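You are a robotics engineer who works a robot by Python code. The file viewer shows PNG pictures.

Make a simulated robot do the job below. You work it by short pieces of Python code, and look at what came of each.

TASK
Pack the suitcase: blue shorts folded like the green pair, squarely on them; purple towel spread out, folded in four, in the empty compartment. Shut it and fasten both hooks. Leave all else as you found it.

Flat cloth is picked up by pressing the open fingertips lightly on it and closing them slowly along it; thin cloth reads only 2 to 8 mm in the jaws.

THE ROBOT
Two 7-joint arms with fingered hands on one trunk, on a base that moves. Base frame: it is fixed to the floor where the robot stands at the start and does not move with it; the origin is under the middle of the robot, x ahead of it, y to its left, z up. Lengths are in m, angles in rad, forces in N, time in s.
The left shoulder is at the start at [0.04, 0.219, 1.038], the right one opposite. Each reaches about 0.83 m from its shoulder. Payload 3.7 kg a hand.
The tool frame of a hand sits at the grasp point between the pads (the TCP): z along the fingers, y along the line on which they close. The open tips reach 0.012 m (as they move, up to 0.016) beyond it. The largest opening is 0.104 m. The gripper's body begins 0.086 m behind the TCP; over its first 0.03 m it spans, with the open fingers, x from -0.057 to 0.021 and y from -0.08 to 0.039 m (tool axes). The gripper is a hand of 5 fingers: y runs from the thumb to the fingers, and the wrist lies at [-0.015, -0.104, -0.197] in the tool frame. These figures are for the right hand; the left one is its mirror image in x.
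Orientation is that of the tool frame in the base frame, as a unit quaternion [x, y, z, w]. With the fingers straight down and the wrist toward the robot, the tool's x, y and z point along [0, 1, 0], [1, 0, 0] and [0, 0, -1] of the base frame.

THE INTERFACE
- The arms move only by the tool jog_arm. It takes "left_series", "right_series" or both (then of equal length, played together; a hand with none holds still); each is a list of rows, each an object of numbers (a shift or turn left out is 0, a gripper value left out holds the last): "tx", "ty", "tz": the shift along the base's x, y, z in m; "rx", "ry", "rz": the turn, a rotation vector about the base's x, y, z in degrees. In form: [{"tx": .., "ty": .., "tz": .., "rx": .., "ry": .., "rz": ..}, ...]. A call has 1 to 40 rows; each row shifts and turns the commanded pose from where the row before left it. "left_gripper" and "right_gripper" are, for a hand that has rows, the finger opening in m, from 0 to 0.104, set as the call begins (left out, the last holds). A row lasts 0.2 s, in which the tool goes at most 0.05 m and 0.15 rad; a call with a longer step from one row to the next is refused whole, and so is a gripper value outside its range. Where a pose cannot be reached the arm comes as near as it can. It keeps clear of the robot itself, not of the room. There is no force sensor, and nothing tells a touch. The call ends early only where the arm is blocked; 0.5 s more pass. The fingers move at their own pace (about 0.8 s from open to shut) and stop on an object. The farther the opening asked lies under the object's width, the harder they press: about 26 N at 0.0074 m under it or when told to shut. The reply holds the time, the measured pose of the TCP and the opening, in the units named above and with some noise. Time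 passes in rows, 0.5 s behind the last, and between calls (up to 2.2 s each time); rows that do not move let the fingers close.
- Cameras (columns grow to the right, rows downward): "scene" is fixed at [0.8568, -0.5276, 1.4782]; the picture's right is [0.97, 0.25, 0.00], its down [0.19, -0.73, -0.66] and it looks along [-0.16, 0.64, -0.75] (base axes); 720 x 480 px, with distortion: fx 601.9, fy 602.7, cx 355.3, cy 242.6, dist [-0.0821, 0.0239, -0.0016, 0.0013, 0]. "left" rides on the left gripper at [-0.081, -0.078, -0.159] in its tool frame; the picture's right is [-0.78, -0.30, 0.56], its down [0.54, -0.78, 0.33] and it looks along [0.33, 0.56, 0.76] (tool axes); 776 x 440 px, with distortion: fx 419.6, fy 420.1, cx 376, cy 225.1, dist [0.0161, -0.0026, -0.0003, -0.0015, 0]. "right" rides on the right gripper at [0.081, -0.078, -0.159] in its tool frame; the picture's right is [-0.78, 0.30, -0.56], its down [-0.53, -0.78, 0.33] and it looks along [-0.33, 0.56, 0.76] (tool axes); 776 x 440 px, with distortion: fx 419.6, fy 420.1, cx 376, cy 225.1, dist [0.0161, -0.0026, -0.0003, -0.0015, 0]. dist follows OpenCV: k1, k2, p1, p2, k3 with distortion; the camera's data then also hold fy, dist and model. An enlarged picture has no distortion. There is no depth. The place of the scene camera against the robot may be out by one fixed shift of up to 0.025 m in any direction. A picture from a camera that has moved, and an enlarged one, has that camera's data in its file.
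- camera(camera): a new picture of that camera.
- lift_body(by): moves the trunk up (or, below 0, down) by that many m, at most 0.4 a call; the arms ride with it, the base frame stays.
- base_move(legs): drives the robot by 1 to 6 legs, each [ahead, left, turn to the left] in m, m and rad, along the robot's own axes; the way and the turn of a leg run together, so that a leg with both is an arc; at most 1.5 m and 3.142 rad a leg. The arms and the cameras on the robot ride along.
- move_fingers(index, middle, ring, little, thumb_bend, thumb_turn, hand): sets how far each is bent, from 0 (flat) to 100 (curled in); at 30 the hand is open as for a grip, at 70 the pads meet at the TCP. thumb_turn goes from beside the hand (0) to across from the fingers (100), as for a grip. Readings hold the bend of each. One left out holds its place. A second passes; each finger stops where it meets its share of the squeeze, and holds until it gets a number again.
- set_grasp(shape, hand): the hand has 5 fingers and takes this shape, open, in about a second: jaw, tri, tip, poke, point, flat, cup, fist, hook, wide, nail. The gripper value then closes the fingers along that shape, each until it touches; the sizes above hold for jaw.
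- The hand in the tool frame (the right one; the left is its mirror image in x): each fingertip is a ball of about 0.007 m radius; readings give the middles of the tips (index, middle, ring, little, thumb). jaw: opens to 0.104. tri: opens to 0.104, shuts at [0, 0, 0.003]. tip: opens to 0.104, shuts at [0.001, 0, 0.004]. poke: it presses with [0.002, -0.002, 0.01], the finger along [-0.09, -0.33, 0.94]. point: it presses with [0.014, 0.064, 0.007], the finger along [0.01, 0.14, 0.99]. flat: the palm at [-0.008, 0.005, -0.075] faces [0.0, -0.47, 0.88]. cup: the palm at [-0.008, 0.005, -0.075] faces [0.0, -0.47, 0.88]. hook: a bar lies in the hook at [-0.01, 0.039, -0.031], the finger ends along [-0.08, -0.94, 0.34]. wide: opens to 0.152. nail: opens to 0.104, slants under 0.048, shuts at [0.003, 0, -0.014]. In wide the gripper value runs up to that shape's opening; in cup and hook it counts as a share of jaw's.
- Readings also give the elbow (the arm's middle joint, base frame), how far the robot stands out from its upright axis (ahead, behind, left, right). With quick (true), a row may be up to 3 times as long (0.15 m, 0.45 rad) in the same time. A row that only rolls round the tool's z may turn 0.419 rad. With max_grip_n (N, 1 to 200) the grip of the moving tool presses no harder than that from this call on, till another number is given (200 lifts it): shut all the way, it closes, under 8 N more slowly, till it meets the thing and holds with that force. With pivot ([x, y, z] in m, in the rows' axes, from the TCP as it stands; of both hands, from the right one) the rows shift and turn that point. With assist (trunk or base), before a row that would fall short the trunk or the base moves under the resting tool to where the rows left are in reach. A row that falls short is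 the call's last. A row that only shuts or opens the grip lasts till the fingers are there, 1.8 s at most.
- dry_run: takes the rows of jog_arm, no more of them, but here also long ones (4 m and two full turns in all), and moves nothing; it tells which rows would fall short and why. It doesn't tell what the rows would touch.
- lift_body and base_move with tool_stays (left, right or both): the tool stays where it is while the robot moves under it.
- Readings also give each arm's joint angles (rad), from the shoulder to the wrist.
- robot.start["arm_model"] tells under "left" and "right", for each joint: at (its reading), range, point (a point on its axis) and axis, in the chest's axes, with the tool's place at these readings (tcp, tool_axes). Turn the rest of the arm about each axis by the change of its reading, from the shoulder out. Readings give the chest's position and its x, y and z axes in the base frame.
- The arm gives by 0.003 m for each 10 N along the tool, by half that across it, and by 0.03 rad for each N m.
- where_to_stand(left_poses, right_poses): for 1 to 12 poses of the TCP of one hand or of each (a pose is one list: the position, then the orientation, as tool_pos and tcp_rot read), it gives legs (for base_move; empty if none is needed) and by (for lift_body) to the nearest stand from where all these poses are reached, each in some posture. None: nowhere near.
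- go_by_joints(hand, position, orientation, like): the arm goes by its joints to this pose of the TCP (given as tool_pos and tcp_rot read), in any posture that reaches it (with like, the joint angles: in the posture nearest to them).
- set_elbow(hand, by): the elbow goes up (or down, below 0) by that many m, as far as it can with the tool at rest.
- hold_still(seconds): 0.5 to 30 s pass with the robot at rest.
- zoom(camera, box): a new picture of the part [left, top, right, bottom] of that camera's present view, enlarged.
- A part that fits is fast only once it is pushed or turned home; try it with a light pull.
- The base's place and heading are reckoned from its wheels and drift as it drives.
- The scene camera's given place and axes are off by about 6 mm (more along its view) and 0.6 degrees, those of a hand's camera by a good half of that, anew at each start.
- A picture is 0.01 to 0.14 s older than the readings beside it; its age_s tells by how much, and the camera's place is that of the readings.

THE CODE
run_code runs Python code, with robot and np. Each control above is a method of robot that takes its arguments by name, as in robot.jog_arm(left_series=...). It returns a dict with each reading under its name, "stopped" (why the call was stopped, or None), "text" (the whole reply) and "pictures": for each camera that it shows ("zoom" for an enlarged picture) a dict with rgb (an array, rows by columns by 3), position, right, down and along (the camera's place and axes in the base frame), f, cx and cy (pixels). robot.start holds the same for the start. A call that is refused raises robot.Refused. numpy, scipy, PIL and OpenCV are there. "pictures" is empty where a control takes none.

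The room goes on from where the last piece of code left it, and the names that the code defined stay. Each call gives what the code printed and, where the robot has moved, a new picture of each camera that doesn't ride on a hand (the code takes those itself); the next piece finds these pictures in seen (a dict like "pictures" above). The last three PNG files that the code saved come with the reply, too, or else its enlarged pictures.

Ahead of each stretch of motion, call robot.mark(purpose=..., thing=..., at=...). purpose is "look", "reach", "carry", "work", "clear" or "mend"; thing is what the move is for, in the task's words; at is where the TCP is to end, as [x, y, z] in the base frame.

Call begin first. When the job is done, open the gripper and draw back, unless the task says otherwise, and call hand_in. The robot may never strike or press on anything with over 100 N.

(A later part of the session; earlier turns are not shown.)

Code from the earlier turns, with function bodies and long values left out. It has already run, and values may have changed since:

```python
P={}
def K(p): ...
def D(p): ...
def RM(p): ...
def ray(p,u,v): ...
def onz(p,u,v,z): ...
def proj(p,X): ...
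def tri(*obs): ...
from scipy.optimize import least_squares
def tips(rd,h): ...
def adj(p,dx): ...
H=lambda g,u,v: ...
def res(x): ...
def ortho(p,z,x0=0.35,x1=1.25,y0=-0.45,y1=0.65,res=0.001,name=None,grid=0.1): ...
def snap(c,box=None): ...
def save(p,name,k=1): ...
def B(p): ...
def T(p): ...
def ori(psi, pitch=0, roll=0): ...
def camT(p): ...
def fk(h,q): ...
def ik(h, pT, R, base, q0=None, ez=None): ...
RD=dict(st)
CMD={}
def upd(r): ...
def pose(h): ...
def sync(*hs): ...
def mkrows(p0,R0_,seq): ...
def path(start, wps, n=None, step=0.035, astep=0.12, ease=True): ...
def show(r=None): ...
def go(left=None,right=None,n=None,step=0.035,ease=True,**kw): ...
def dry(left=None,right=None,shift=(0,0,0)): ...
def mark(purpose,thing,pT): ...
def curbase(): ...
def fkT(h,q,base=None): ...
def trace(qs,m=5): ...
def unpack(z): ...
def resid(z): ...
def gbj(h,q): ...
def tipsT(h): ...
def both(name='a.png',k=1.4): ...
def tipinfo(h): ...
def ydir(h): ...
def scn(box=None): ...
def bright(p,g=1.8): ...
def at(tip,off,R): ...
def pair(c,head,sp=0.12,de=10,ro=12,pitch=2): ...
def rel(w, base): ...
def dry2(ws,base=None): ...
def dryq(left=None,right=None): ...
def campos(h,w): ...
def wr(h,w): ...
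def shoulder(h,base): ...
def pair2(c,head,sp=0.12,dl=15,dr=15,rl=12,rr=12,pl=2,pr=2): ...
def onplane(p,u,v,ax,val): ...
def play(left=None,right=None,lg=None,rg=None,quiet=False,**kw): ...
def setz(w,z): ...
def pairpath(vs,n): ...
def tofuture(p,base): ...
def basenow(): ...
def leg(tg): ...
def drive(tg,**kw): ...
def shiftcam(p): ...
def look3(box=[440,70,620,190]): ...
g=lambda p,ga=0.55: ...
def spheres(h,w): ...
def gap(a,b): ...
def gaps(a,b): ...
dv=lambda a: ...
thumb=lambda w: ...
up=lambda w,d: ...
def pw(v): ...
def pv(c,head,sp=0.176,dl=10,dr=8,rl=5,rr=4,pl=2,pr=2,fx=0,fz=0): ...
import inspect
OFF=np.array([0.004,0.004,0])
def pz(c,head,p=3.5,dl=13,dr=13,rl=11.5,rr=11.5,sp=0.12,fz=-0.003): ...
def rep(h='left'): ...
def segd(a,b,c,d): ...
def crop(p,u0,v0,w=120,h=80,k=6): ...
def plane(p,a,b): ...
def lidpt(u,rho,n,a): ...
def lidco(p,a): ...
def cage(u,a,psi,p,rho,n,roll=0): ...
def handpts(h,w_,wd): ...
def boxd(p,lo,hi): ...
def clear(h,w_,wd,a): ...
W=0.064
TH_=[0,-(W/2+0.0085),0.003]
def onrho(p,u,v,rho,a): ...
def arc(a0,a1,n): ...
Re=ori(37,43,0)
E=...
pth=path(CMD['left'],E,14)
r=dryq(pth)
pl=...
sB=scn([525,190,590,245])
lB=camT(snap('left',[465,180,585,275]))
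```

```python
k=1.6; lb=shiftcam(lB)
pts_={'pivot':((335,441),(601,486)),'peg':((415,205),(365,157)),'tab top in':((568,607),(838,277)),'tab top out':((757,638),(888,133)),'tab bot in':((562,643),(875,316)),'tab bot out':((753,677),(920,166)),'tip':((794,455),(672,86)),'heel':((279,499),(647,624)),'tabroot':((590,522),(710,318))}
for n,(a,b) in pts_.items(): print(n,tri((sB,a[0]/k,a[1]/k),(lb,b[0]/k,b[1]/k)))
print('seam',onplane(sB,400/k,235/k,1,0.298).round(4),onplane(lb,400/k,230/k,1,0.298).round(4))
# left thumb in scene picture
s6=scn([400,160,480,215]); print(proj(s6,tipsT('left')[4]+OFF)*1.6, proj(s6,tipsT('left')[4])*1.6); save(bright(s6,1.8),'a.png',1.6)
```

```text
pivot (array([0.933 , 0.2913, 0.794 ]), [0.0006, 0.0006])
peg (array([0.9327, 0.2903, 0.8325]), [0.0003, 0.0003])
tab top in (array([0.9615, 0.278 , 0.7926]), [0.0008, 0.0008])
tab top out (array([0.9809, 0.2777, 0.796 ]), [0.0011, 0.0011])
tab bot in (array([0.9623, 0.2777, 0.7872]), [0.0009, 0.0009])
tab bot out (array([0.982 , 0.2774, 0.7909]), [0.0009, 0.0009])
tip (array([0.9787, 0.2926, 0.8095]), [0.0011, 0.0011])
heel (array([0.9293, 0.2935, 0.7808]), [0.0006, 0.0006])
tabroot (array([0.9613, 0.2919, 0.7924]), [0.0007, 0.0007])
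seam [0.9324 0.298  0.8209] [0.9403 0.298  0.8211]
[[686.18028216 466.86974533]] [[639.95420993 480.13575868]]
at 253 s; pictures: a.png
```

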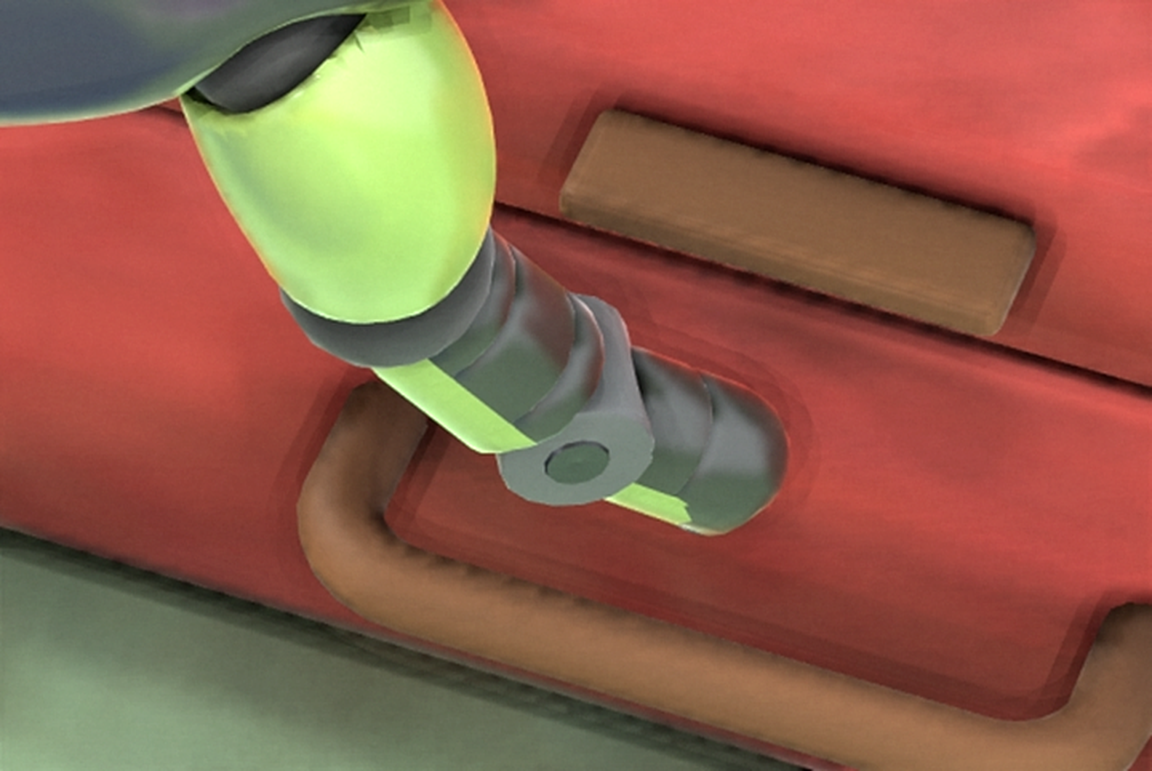

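```python
W=0.10; TH_=[0,-(W/2+0.008),0.002]
OFFL=np.array([0.007,0.005,-0.002])
def hookpt(piv,sg,th,a=0.038,b=-0.0195,v=0.283):
    t=np.radians(th); return np.array([piv[0]+sg*(a*np.cos(t)-b*np.sin(t)),v,piv[1]+a*np.sin(t)+b*np.cos(t)])
PB=(0.933,0.794); PA=(0.649,0.794)
cb=curbase(); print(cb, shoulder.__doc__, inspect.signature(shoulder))
for dz in (0,-0.06,-0.12,-0.18):
  for psi,p in((50,55),(60,55),(65,50)):
    base=(cb[0],cb[1],cb[2],cb[3]+dz); q=np.array(RD['left_joint angles']); out=[]
    for th in (0,45,92):
        w=at(hookpt(PB,1,th)-OFFL,TH_,ori(psi,p,0)); q,e,pts=ik('left',w[0],w[1],base,q); out.append((e,round(q[3],2),round(q[5],2)))
    print('L',dz,psi,p,out,pts[3].round(2))
for dz in (0,-0.12):
  for psi,p in((40,58),(55,58),(70,58)):
    base=(cb[0],cb[1],cb[2],cb[3]+dz); q=np.array(RD['right_joint angles']); out=[]
    for th in (0,45,92):
        w=at(hookpt(PA,-1,th)-OFFL,TH_,ori(psi,p,0)); q,e,pts=ik('right',w[0],w[1],base,q); out.append((e,round(q[3],2),round(q[5],2)))
    print('R',dz,psi,p,out,pts[3].round(2))
```

```text
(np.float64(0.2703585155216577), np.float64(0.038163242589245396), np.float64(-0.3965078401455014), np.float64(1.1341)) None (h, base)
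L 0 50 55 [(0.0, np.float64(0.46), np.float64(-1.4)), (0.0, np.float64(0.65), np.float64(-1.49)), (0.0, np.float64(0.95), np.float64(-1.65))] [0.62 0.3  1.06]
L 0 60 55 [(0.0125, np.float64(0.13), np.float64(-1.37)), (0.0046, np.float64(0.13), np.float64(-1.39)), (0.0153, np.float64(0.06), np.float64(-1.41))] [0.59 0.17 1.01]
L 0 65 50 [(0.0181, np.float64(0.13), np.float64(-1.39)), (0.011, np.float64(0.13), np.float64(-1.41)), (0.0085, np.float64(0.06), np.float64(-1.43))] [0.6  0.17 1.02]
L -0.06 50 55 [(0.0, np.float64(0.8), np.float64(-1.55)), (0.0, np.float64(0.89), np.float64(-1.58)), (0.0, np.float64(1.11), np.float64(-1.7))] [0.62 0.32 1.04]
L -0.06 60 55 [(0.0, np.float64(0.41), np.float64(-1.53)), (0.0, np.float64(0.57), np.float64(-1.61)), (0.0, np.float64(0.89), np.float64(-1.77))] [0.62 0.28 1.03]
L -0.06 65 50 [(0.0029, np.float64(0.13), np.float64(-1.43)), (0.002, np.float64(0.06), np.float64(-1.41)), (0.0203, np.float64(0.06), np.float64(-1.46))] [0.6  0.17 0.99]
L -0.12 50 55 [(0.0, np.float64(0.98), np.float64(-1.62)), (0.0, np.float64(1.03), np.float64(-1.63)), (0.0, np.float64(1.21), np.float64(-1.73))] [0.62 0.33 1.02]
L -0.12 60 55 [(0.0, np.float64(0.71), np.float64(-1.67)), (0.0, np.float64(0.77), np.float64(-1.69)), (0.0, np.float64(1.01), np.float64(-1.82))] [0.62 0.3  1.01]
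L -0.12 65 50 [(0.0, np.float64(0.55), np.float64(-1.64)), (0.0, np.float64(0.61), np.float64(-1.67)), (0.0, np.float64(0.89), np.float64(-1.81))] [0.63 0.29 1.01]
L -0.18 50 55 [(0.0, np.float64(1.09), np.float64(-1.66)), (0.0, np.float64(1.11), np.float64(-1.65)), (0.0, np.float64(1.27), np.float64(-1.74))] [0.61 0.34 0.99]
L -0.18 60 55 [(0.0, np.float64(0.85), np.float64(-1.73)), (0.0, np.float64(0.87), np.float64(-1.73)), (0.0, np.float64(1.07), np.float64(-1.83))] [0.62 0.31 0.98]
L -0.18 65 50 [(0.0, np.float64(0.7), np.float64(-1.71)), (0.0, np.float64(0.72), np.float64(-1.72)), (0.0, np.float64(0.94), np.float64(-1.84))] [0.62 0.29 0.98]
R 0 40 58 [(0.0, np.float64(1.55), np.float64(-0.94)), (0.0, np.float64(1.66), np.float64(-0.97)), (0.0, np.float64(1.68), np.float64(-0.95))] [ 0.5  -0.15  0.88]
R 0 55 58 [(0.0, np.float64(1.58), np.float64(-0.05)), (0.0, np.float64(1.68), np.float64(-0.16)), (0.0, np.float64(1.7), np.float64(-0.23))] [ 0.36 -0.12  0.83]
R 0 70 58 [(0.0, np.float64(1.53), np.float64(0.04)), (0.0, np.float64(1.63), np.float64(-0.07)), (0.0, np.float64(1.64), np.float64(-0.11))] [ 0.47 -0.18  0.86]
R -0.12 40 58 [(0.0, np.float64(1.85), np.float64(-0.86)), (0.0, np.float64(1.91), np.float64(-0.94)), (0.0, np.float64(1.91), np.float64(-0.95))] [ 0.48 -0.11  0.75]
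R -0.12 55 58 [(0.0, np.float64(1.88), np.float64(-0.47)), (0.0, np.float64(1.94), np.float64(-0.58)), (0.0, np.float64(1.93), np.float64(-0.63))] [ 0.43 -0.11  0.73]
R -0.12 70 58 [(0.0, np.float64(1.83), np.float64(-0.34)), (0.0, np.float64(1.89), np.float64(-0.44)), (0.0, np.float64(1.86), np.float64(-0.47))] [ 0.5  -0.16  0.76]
at 253 s; pictures: none, as the robot has not moved
```

```python
OFFL=np.array([0.0065,0.006,0.0005])
RB=ori(50,52,0)
def tB(th,**k): return at(hookpt(PB,1,th,**k)-OFFL,TH_,RB)
startB=at(np.array([0.967,0.262,0.774])-OFFL,TH_,RB)
insB=at(np.array([0.978,0.283,0.774])-OFFL,TH_,RB)
arcB=[tB(t,b=-0.023) for t in(10,30,50,70,90)]
way=[at(np.array([0.88,0.25,0.822])-OFFL,TH_,ori(43,47,0)),startB]
pth=path(CMD['left'],way,10)
OFF_=OFF.copy(); OFF=OFFL.copy(); HG=np.array([0,0.553,0.823])-OFFL*[0,1,1]
for w in pth[::2]+[startB,insB]+arcB:
    c_=clear('left',w,W,0); print({k:min(v[:2]) for k,v in c_.items()})
OFF=OFF_
r=dryq(pth+[insB]+arcB)
```

```text
{'thumb': 16, 'tbase': 58, 'fing': 36, 'palm': 63, 'wrist': 91, 'cam': 150}
{'thumb': 20, 'tbase': 62, 'fing': 42, 'palm': 68, 'wrist': 100, 'cam': 149}
{'thumb': 37, 'tbase': 63, 'fing': 45, 'palm': 69, 'wrist': 107, 'cam': 143}
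{'thumb': 40, 'tbase': 67, 'fing': 35, 'palm': 58, 'wrist': 105, 'cam': 124}
{'thumb': 29, 'tbase': 57, 'fing': 14, 'palm': 36, 'wrist': 76, 'cam': 95}
{'thumb': 17, 'tbase': 45, 'fing': 4, 'palm': 26, 'wrist': 62, 'cam': 82}
{'thumb': 10, 'tbase': 41, 'fing': 4, 'palm': 15, 'wrist': 62, 'cam': 82}
{'thumb': 10, 'tbase': 41, 'fing': 8, 'palm': 19, 'wrist': 66, 'cam': 86}
{'thumb': 10, 'tbase': 40, 'fing': 23, 'palm': 33, 'wrist': 79, 'cam': 101}
{'thumb': 10, 'tbase': 40, 'fing': 38, 'palm': 46, 'wrist': 84, 'cam': 116}
{'thumb': 9, 'tbase': 40, 'fing': 51, 'palm': 58, 'wrist': 89, 'cam': 130}
{'thumb': 9, 'tbase': 41, 'fing': 62, 'palm': 67, 'wrist': 94, 'cam': 140}
['every row is in reach']
at 253 s; pictures: scene
```

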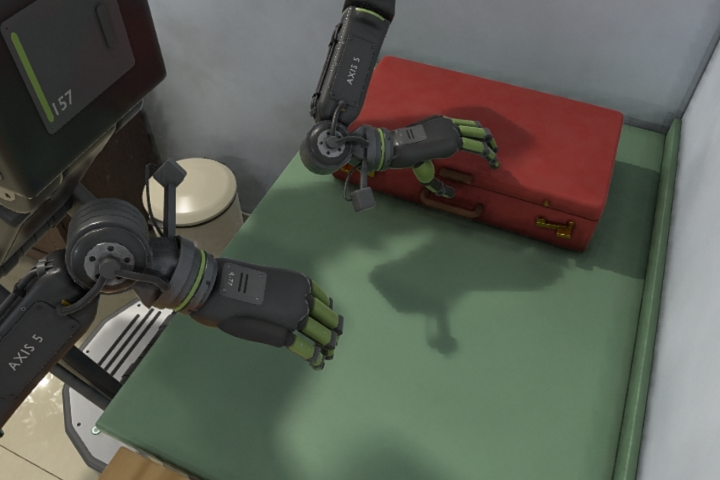

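```python
W=0.112; TH_=[0,-0.0635,-0.001]
startB=at(np.array([0.966,0.263,0.772])-OFFL,TH_,RB)
way=[at(np.array([0.885,0.25,0.815])-OFFL,TH_,ori(43,47,0)),startB]
w_first=(CMD['left'][0]+[0.035,0.003,0.014],CMD['left'][1])
pth=path(CMD['left'],[w_first]+way,11); r=dryq(pth+[at(np.array([0.978,0.283,0.772])-OFFL,TH_,RB)])
if 'every row' in r['text']:
    mark('reach','far hook',startB[0]); play(pth,lg=W); print(RD['left_fingertips'][4],tipsT('left').round(4))
    sB=scn([505,175,605,255]); save(bright(sB,1.6),'a.png',1.6)
    lB=camT(snap('left')); save(bright(lB,1.8),'b.png',1.6)
    print(proj(sB,tipsT('left')[4]+OFFL)*1.6,proj(lB,tipsT('left')[4])*1.6)
```

```text
['every row is in reach']
left T [0.9854 0.2873 0.8206] err [ 0.3 -0.3 -0.3] aerr 0.8 w 0.1132 elb [0.6  0.24 1.01] q [1.201, 0.002, -2.07, 0.492, 0.175, -1.408, 2.129]
right T [ 0.7188 -0.111   0.9196] err [-1.2 -1.  -0.4] aerr 0.3 w 0.0393 elb [ 0.45 -0.4   0.95] q [0.607, 0.782, -0.565, 2.269, 0.74, -1.382, 0.627]
t 256.2 base [0.2741, -0.0031, -0.164] chest [0.2735, -0.0055, 1.134]
[-0.0005, -0.0643, -0.0014] [[1.0154 0.3124 0.8698]
 [1.003  0.3245 0.8693]
 [0.9888 0.3332 0.8728]
 [0.9657 0.3299 0.883 ]
 [0.9594 0.2565 0.7705]]
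[[565.43599536 731.21569784]] [[691.55953363 730.20848048]]
at 256 s; pictures: scene, a.png, b.png
```

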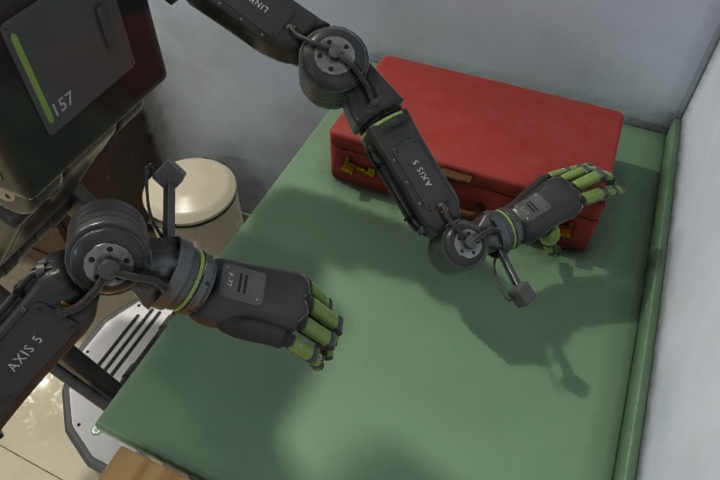

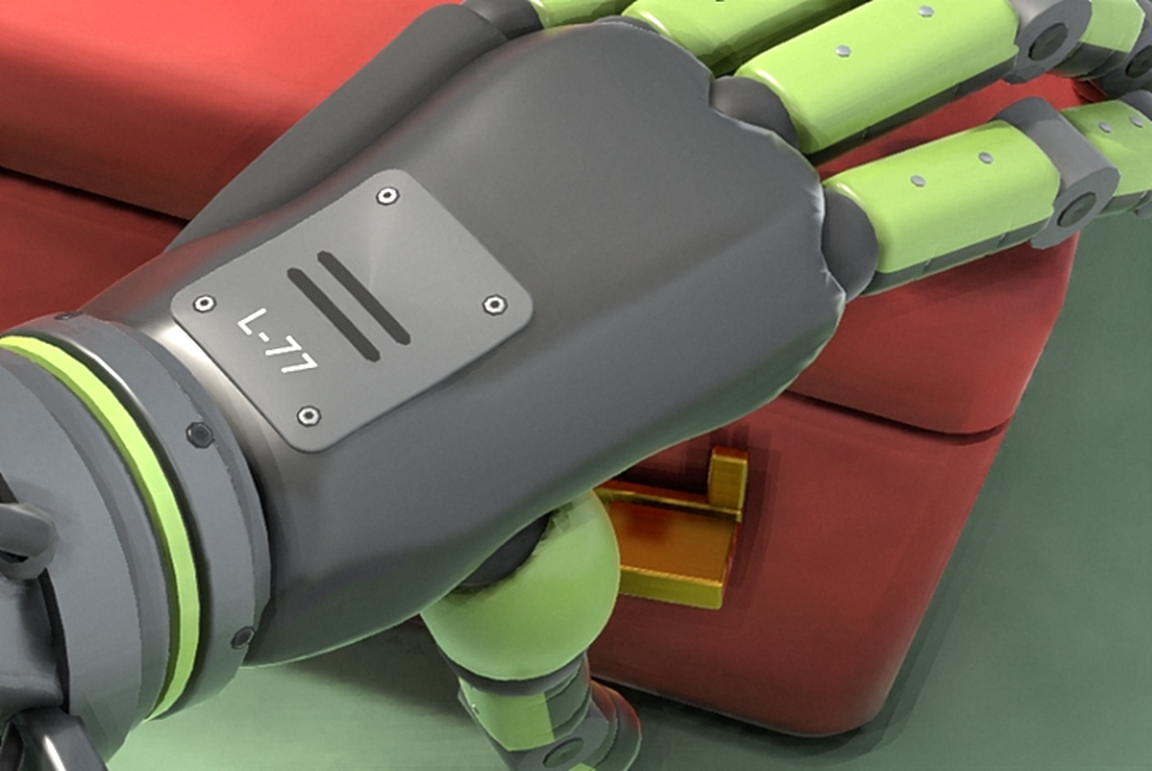

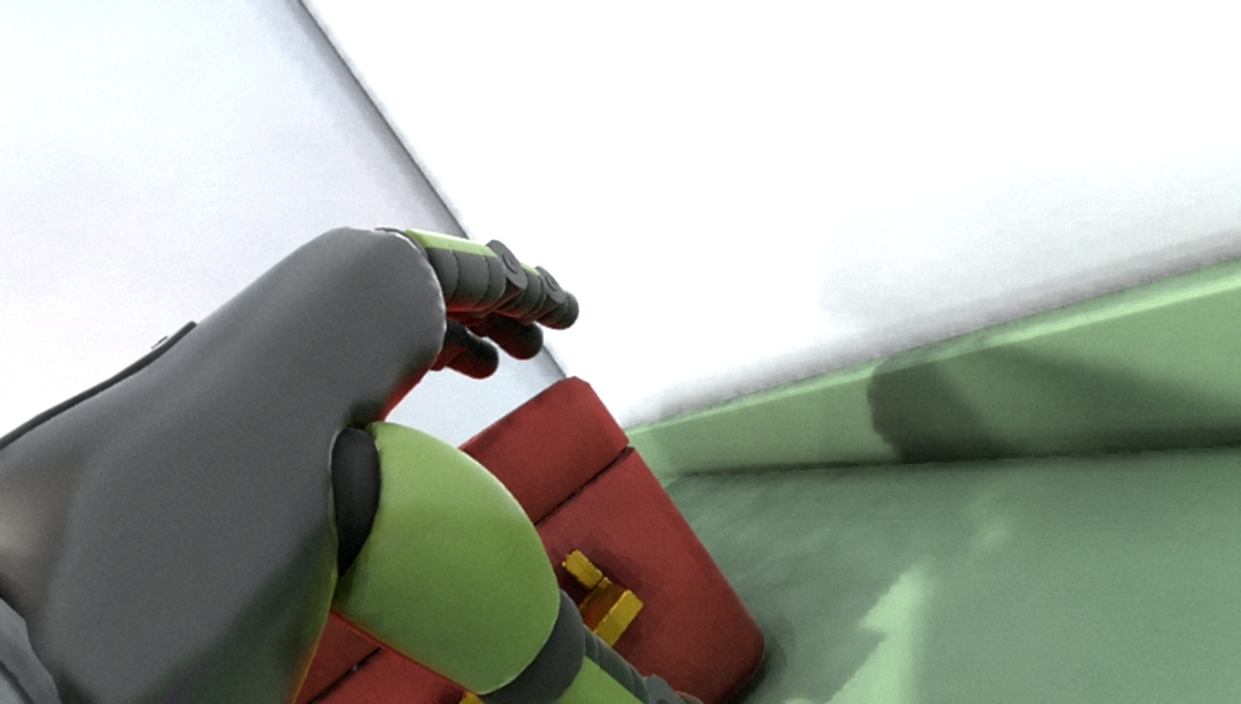

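```python
lz=camT(snap('left',[330,320,450,440])); save(bright(lz,2.0),'a.png',1.6)
for n,X in(('top out',[0.9809,0.2777,0.796]),('bot out',[0.982,0.2774,0.7909]),('tip',[0.9787,0.2926,0.8095])):
    print(n,(proj(lz,np.array(X)-[0.004,0.004,0])*1.6).round(),(proj(lz,np.array(X)-[0.004,0.007,0])*1.6).round(),(proj(lz,np.array(X)-[0.004,0.004,0.003])*1.6).round(),(proj(lz,np.array(X)-[0.007,0.004,0])*1.6).round())
sz=scn([530,230,580,270]); save(bright(sz,1.8),'b.png',1.4); print(proj(sz,tipsT('left')[4]+OFFL)*1.4, sz['f'])
```

```text
top out [[734. 249.]] [[750. 254.]] [[758. 283.]] [[702. 277.]]
bot out [[789. 297.]] [[806. 303.]] [[813. 332.]] [[758. 326.]]
tip [[535. 101.]] [[547. 104.]] [[558. 134.]] [[505. 127.]]
[[490.03131376 352.72983511]] 7196.2
at 256 s; pictures: a.png, b.png
```

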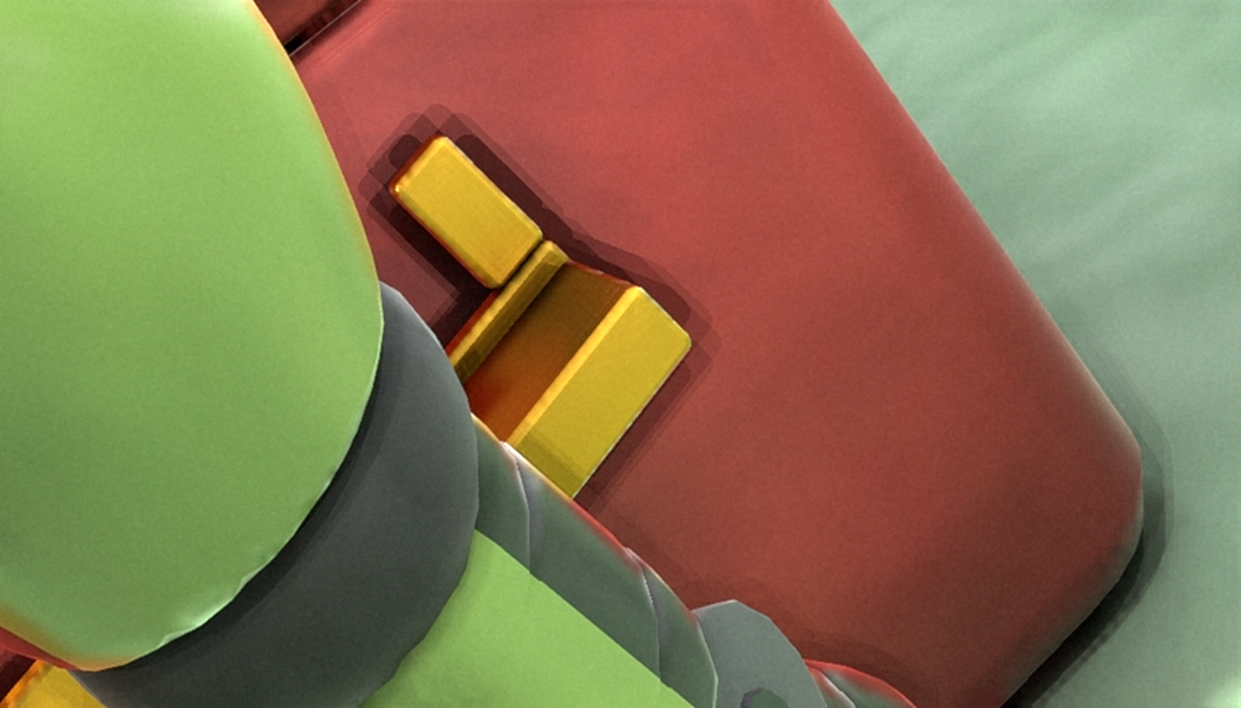

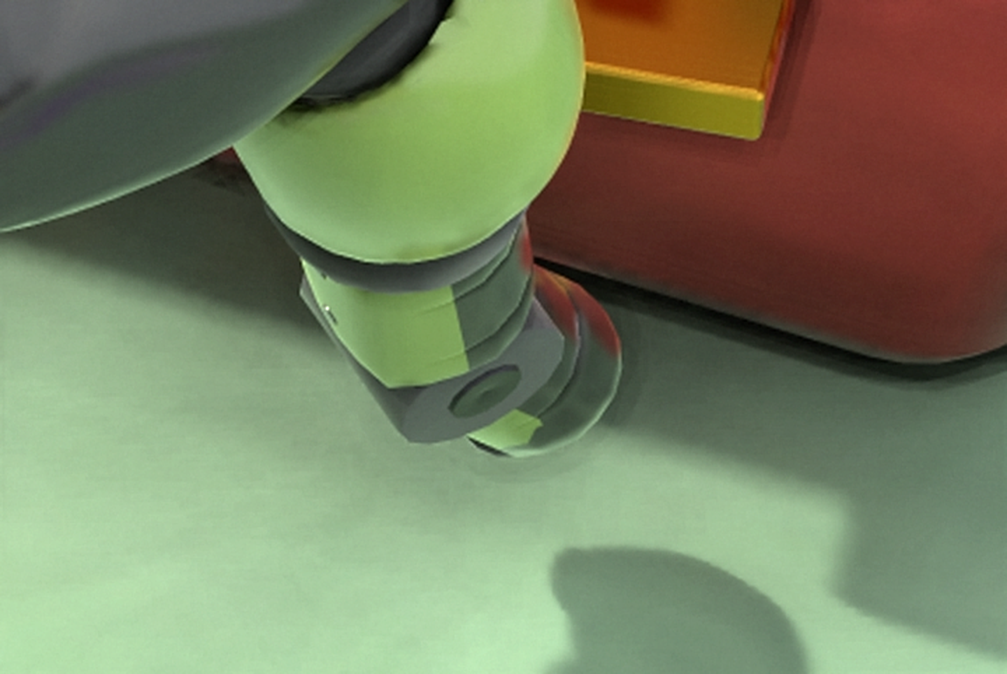

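```python
OFFL=np.array([0.009,0.006,0.0005])
insB=at(np.array([0.976,0.282,0.771])-OFFL,TH_,RB)
arcB=[tB(t,a=0.040-0.006*t/90,b=-0.027,v=0.283) for t in np.linspace(18,84,9)]
pth=path(CMD['left'],[insB],3)+arcB
mark('work','far hook',arcB[-1][0]); play(pth,lg=W); print(tipsT('left')[4].round(4))
sB=scn([505,165,605,245]); save(bright(sB,1.6),'a.png',1.4)
lB=camT(snap('left',[200,240,520,440])); save(bright(lB,2.0),'b.png',1.6)
```

```text
left T [0.9807 0.3076 0.8745] err [0.6 0.  0.2] aerr 0.7 w 0.1134 elb [0.62 0.3  1.06] q [1.365, 0.188, -2.072, 0.873, 0.199, -1.555, 2.107]
right T [ 0.719  -0.1109  0.9194] err [-1.  -0.9 -0.6] aerr 0.3 w 0.0393 elb [ 0.45 -0.4   0.95] q [0.606, 0.782, -0.564, 2.269, 0.74, -1.382, 0.627]
t 259.0 base [0.2741, -0.003, -0.164] chest [0.2738, -0.0053, 1.134]
[0.955  0.2783 0.8251]
at 259 s; pictures: scene, a.png, b.png
```

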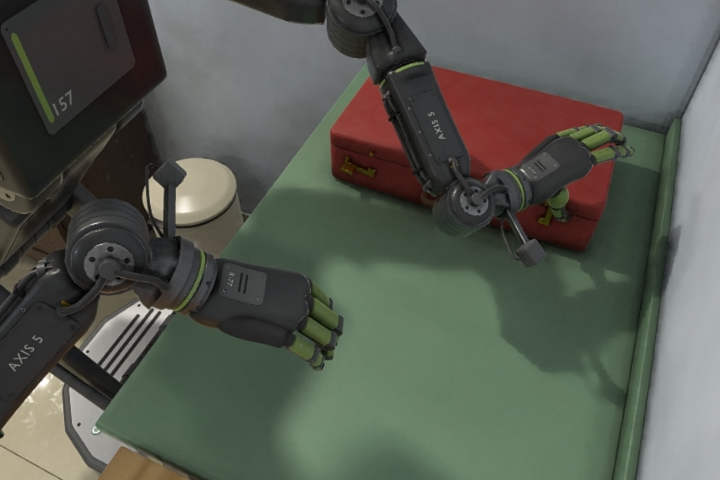

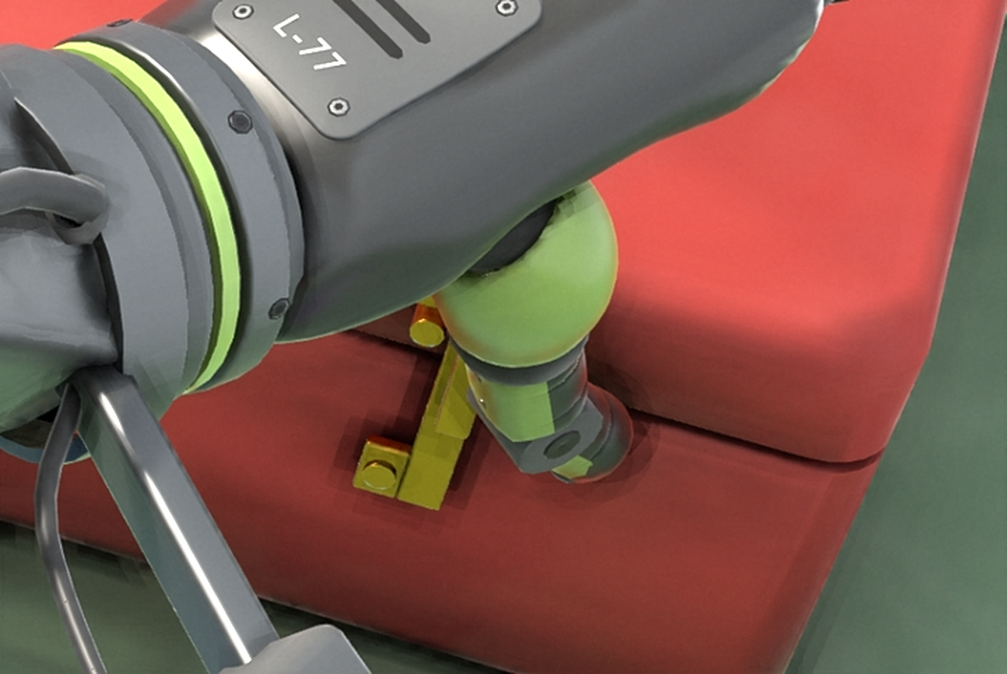

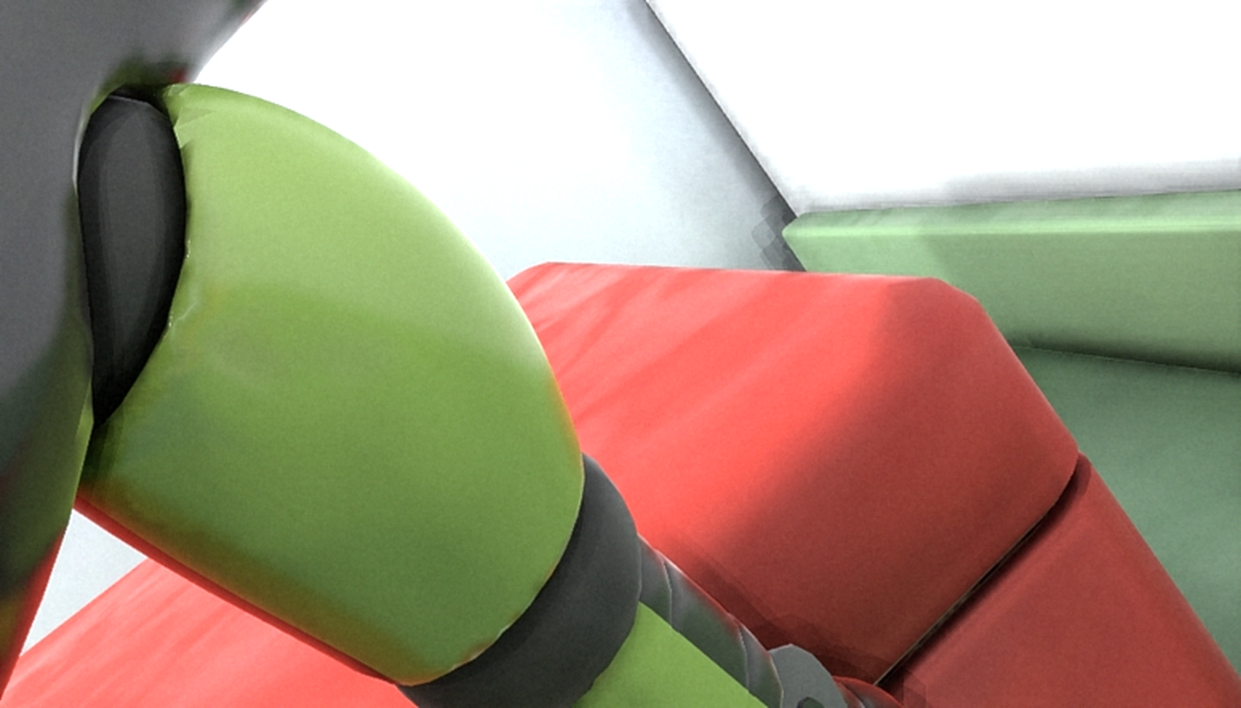

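```python
sz=scn([530,190,575,232]); save(bright(sz,1.8),'a.png',1.6)
for th in (85,90):
    print(th,[ (proj(sz,hookpt(PB,1,th,a=a,b=b,v=0.2925))[0]*1.6).round().tolist() for a,b in((-0.006,-0.0042),(0.03,-0.0042),(0.0,0.0),(0.0385,0))])
```

```text
85 [[382.0, 640.0], [524.0, 355.0], [357.0, 576.0], [509.0, 268.0]]
90 [[389.0, 639.0], [494.0, 342.0], [357.0, 576.0], [468.0, 255.0]]
at 259 s; pictures: a.png
```

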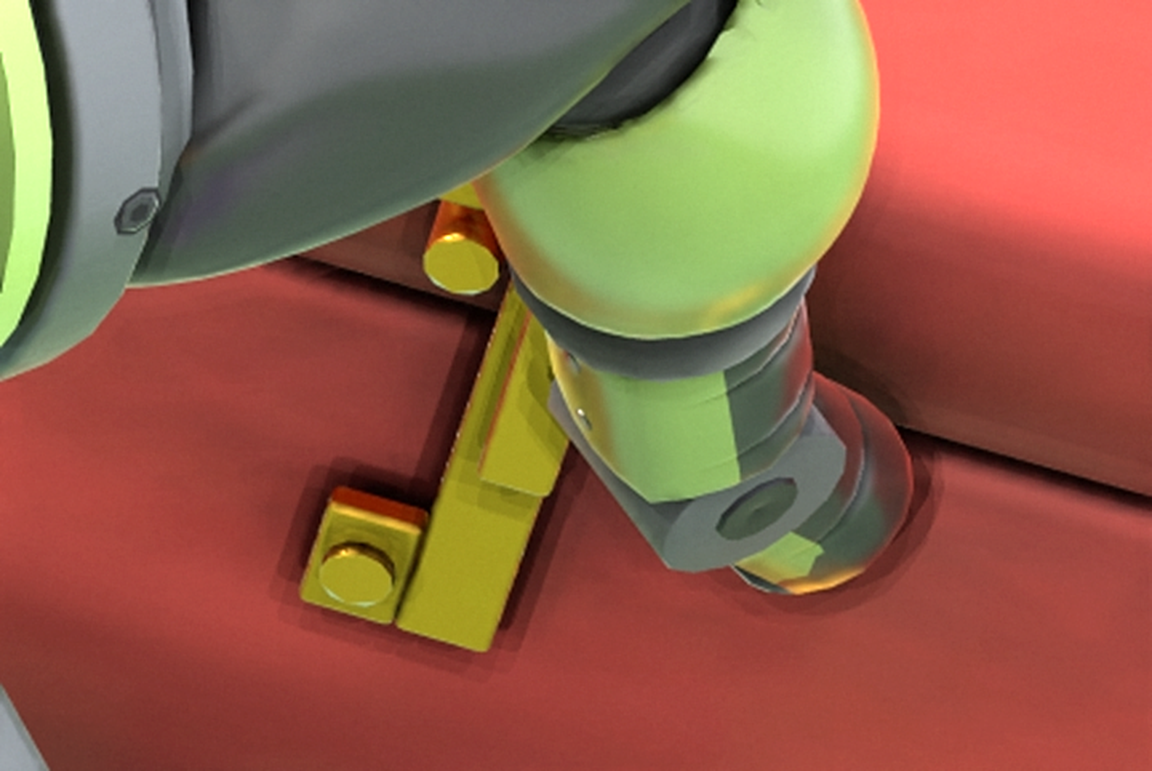

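```python
sA=scn([330,135,395,190]); save(bright(sA,1.7),'a.png',1.6)
for n,(a,b,v) in {'pivot':(0,0,0.2913),'peg':(None,None,0),'tab top in':(0.0278,-0.0063,0.2777),'tab bot out':(0.0476,-0.0117,0.2777)}.items():
    X=np.array([0.649,0.2903,0.8325]) if a is None else hookpt(PA,-1,10,a=a,b=b,v=v); print(n,(proj(sA,X)[0]*1.6).round())
OFFR=np.array([0.005,0.004,0.002]); TR=[0,-0.060,0.002]; RA=ori(60,58,0)
startA=at(np.array([0.598,0.258,0.774])-OFFR,TR,RA)
insA=at(np.array([0.609,0.283,0.773])-OFFR,TR,RA)
arcA=[at(hookpt(PA,-1,t,a=0.038,b=-0.024+0.004*t/90)-OFFR,TR,RA) for t in np.linspace(18,84,9)]
Lw=[(CMD['left'][0]+[0.004,-0.025,0.012],CMD['left'][1]),(np.array([0.93,0.29,0.95]),ori(38,42,0)),(np.array([0.80,0.40,1.02]),ori(5,25,0))]
Rw_=[(np.array([0.66,0.08,0.89]),ori(42,38,2)),at(np.array([0.585,0.225,0.80])-OFFR,TR,ori(58,56,0))]
Lp=path(CMD['left'],Lw,14); Rp=path(CMD['right'],Rw_,12)
Lp=Lp+[Lp[-1]]*4; Rp=[CMD['right']]*6+Rp
print(gaps(Lp,Rp)); r=dryq(Lp+[Lp[-1]]*11,Rp+[startA,insA]+arcA)
OFF_=OFF.copy(); OFF=OFFR.copy()
for w in Rp[-3:]+[startA,insA]+arcA[::3]:
    c_=clear('right',w,0.104,0); print({k:min(v[:2]) for k,v in c_.items()})
OFF=OFF_
q=np.array(RD['left_joint angles']); q2=np.array(RD['right_joint angles'])
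for a,b in list(zip(Lp,Rp))[::3]+[(Lp[-1],Rp[-1])]:
    q,e,pts=ik('left',a[0],a[1],curbase(),q); q2,e2,pt2=ik('right',b[0],b[1],curbase(),q2); print(pts[3].round(2),pts[5].round(2),pt2[3].round(2),pt2[5].round(2),round(segd(pts[3],pts[5],pt2[5],b[0]),3))
```

```text
pivot [697. 516.]
peg [701. 272.]
tab top in [431. 531.]
tab bot out [274. 496.]
[0.186, 0.182, 0.185, 0.194, 0.202, 0.208, 0.202, 0.2, 0.202, 0.206, 0.211, 0.217, 0.222, 0.227, 0.218, 0.214, 0.213, 0.213]
['every row is in reach']
{'thumb': 58, 'tbase': 88, 'fing': 70, 'palm': 136, 'wrist': 107, 'cam': 128}
{'thumb': 50, 'tbase': 77, 'fing': 50, 'palm': 114, 'wrist': 90, 'cam': 112}
{'thumb': 41, 'tbase': 67, 'fing': 37, 'palm': 93, 'wrist': 75, 'cam': 97}
{'thumb': 11, 'tbase': 39, 'fing': 13, 'palm': 54, 'wrist': 42, 'cam': 66}
{'thumb': 2, 'tbase': 23, 'fing': 12, 'palm': 32, 'wrist': 41, 'cam': 65}
{'thumb': -9, 'tbase': 24, 'fing': 22, 'palm': 39, 'wrist': 52, 'cam': 76}
{'thumb': -18, 'tbase': 28, 'fing': 42, 'palm': 54, 'wrist': 72, 'cam': 95}
{'thumb': -2, 'tbase': 36, 'fing': 60, 'palm': 69, 'wrist': 89, 'cam': 113}
[0.62 0.28 1.06] [0.83 0.13 0.92] [ 0.45 -0.4   0.95] [ 0.6  -0.19  1.09] 0.265
[0.61 0.35 1.11] [0.79 0.15 0.99] [ 0.45 -0.4   0.95] [ 0.6  -0.19  1.09] 0.277
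[0.57 0.43 1.16] [0.72 0.2  1.06] [ 0.45 -0.39  0.94] [ 0.59 -0.17  1.08] 0.324
[0.49 0.51 1.18] [0.67 0.29 1.11] [ 0.43 -0.35  0.9 ] [ 0.55 -0.12  1.03] 0.355
[0.4  0.56 1.17] [0.63 0.37 1.15] [ 0.4  -0.3   0.85] [ 0.52 -0.05  0.97] 0.376
[0.38 0.57 1.16] [0.62 0.4  1.15] [ 0.37 -0.24  0.83] [0.5  0.01 0.91] 0.354
[0.38 0.57 1.16] [0.62 0.4  1.15] [ 0.36 -0.2   0.82] [0.49 0.05 0.87] 0.342
at 259 s; pictures: scene, a.png
```

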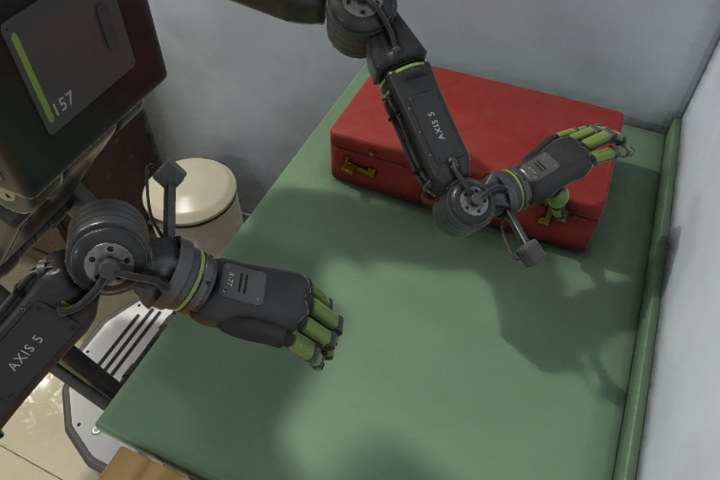

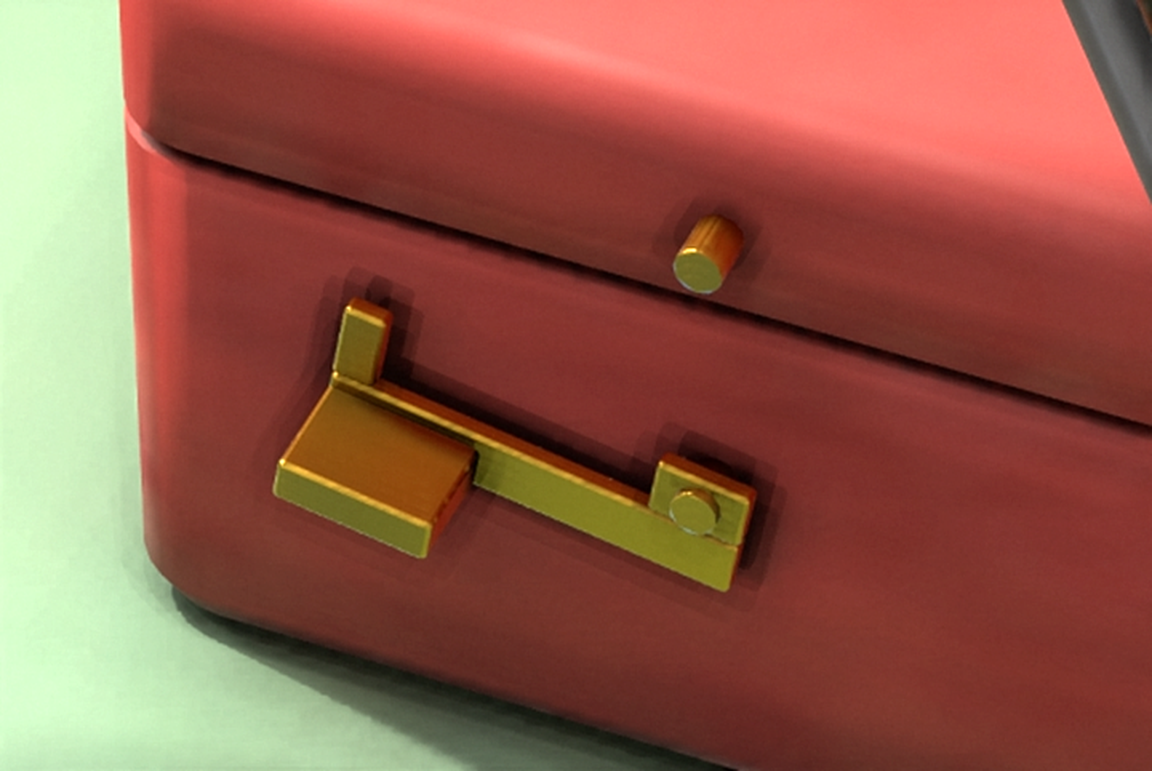

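```python
mark('reach','near hook',Rp[-1][0])
play(Lp,Rp,lg=0.08,rg=0.104); print(RD['right_fingertips'][4],tipsT('right').round(4))
sA=scn([310,130,410,215]); save(bright(sA,1.7),'a.png',1.6); print(proj(sA,tipsT('right')[4]+OFFR)*1.6,sA['f'])
rA=camT(snap('right')); save(bright(rA,2.0),'b.png',1.6)
for n,X in(('pivot',[0.649,0.2913,0.794]),('peg',[0.649,0.2903,0.8325]),('tab bot out',hookpt(PA,-1,10,a=0.0476,b=-0.0117,v=0.2777))): print(n,(proj(rA,np.array(X)-OFFR)*1.6).round())
print((proj(rA,tipsT('right'))*1.6).round())
save(bright(scn([520,185,600,245]),1.6),'c.png',1.3)
```

```text
left T [0.8001 0.4004 1.0198] err [ 0.1  0.4 -0.2] aerr 0.6 w 0.0785 elb [0.38 0.57 1.16] q [2.087, 1.4, -2.065, 2.087, 0.719, -0.853, 1.134]
right T [0.5963 0.2474 0.8483] err [-0.6 -0.6 -0.6] aerr 0.2 w 0.0978 elb [ 0.36 -0.21  0.82] q [0.127, 0.133, -1.063, 1.869, -0.225, -0.202, 0.393]
t 263.8 base [0.2741, -0.003, -0.164] chest [0.272, -0.0017, 1.1344]
[0.0001, -0.0592, 0.0004] [[0.6103 0.2811 0.8955]
 [0.6256 0.2726 0.895 ]
 [0.6379 0.2613 0.8968]
 [0.6412 0.2384 0.9061]
 [0.5789 0.2196 0.799 ]]
[[194.57198278 487.69416814]] 3406.8
pivot [[507. 584.]]
peg [[566. 498.]]
tab bot out [[427. 603.]]
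[[629. 323.]
 [667. 352.]
 [708. 374.]
 [780. 384.]
 [518. 708.]]
at 265 s; pictures: scene, a.png, b.png, c.png
```

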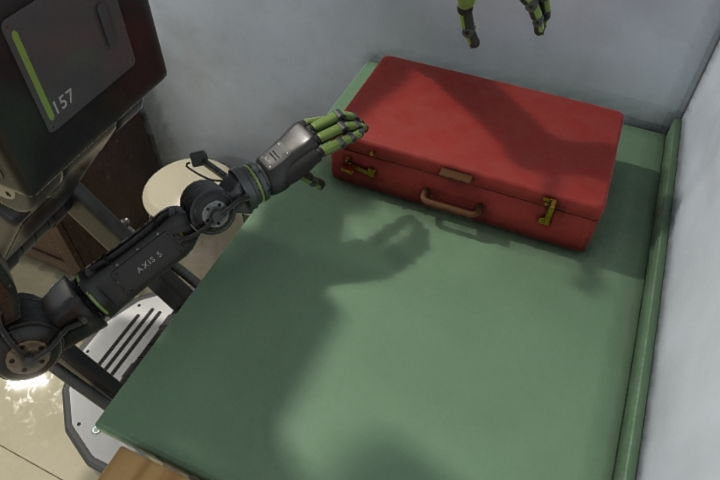

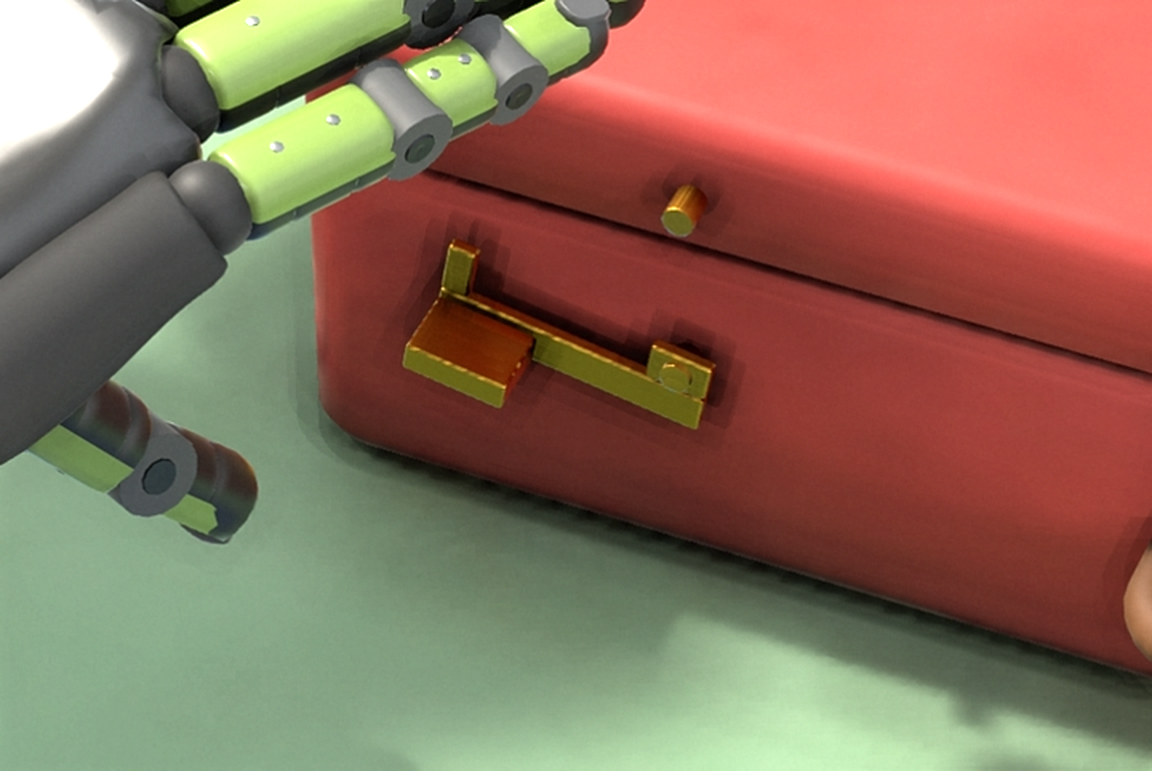

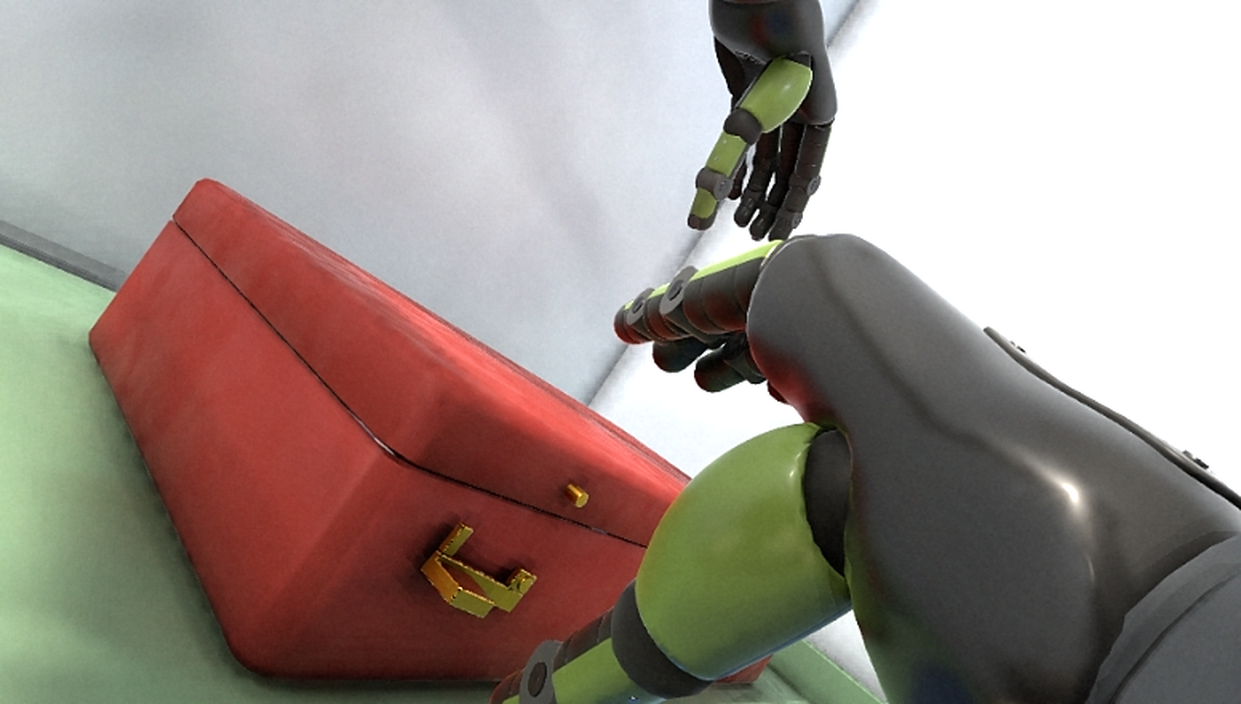

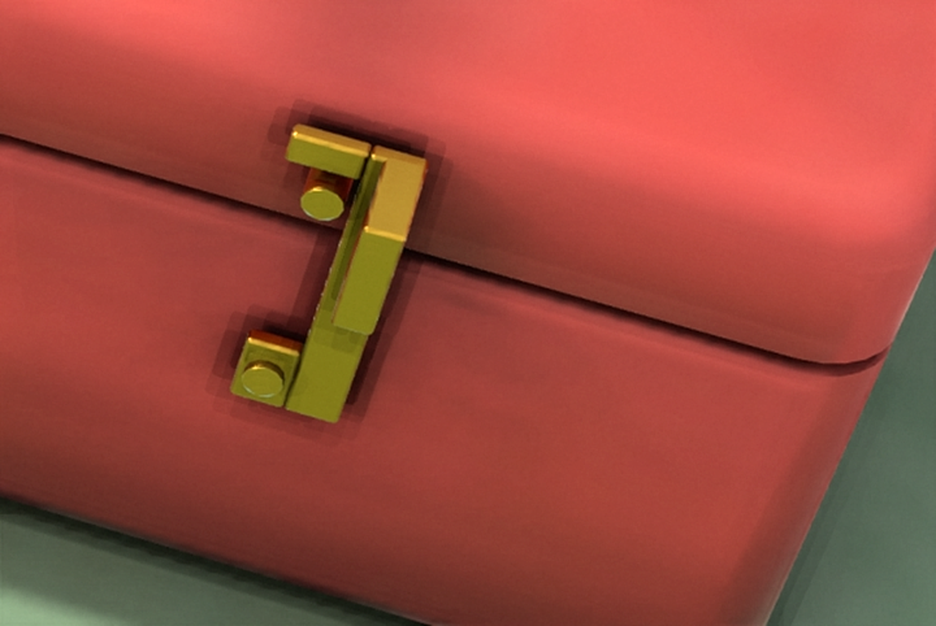

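```python
def res(o):
    e=list((proj(sA,tipsT('right')[4]+o)[0]*1.6-[212,492])/5.5)
    for X,uv in(([0.649,0.2913,0.794],(525,581)),([0.649,0.2903,0.8325],(581,499)),(hookpt(PA,-1,10,a=0.0476,b=-0.0117,v=0.2777),(447,602))):
        e+=list((proj(rA,np.array(X)-o)[0]*1.6+[5,3]-uv)/2.7/1.7)
    return np.r_[e,(o-OFFR)*1000*0.15]
so=least_squares(res,OFFR,x_scale=0.001); print(so.x.round(4),res(so.x).round(1)); OFFR=so.x
startA=at(np.array([0.597,0.256,0.775])-OFFR,TR,RA)
insA=at(np.array([0.608,0.282,0.773])-OFFR,TR,RA)
arcA=[at(hookpt(PA,-1,t,a=0.038,b=-0.025+0.004*t/90)-OFFR,TR,RA) for t in np.linspace(18,84,9)]
pth=path(CMD['right'],[startA,insA],7); r=dryq(None,pth+arcA)
if 'every row' in r['text'] and np.abs(so.x-[0.005,0.004,0.002]).max()<0.007:
    mark('work','near hook',arcA[-1][0]); play(None,pth+arcA,rg=0.104); print(tipsT('right')[4]+OFFR)
    sA=scn([330,125,410,195]); save(bright(sA,1.8),'a.png',1.5)
    rA=camT(snap('right',[200,260,480,440])); save(bright(rA,2.0),'b.png',1.4)
```

```text
[ 0.006   0.0082 -0.0024] [-0.2  0.  -0.3  0.5  0.5 -0.4 -0.3  0.   0.1  0.6 -0.7]
['every row is in reach']
left T [0.8004 0.4006 1.0195] err [ 0.4  0.6 -0.5] aerr 0.6 w 0.0785 elb [0.38 0.57 1.16] q [2.087, 1.4, -2.065, 2.089, 0.719, -0.855, 1.134]
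right T [0.6326 0.3003 0.8826] err [-0.3 -0.6 -1.3] aerr 0.3 w 0.0983 elb [ 0.41 -0.16  0.83] q [0.293, -0.017, -1.084, 1.714, -0.164, -0.216, 0.41]
t 270.8 base [0.2741, -0.003, -0.164] chest [0.2724, -0.0013, 1.1344]
[0.62350033 0.28331728 0.82908858]
at 271 s; pictures: scene, a.png, b.png
```

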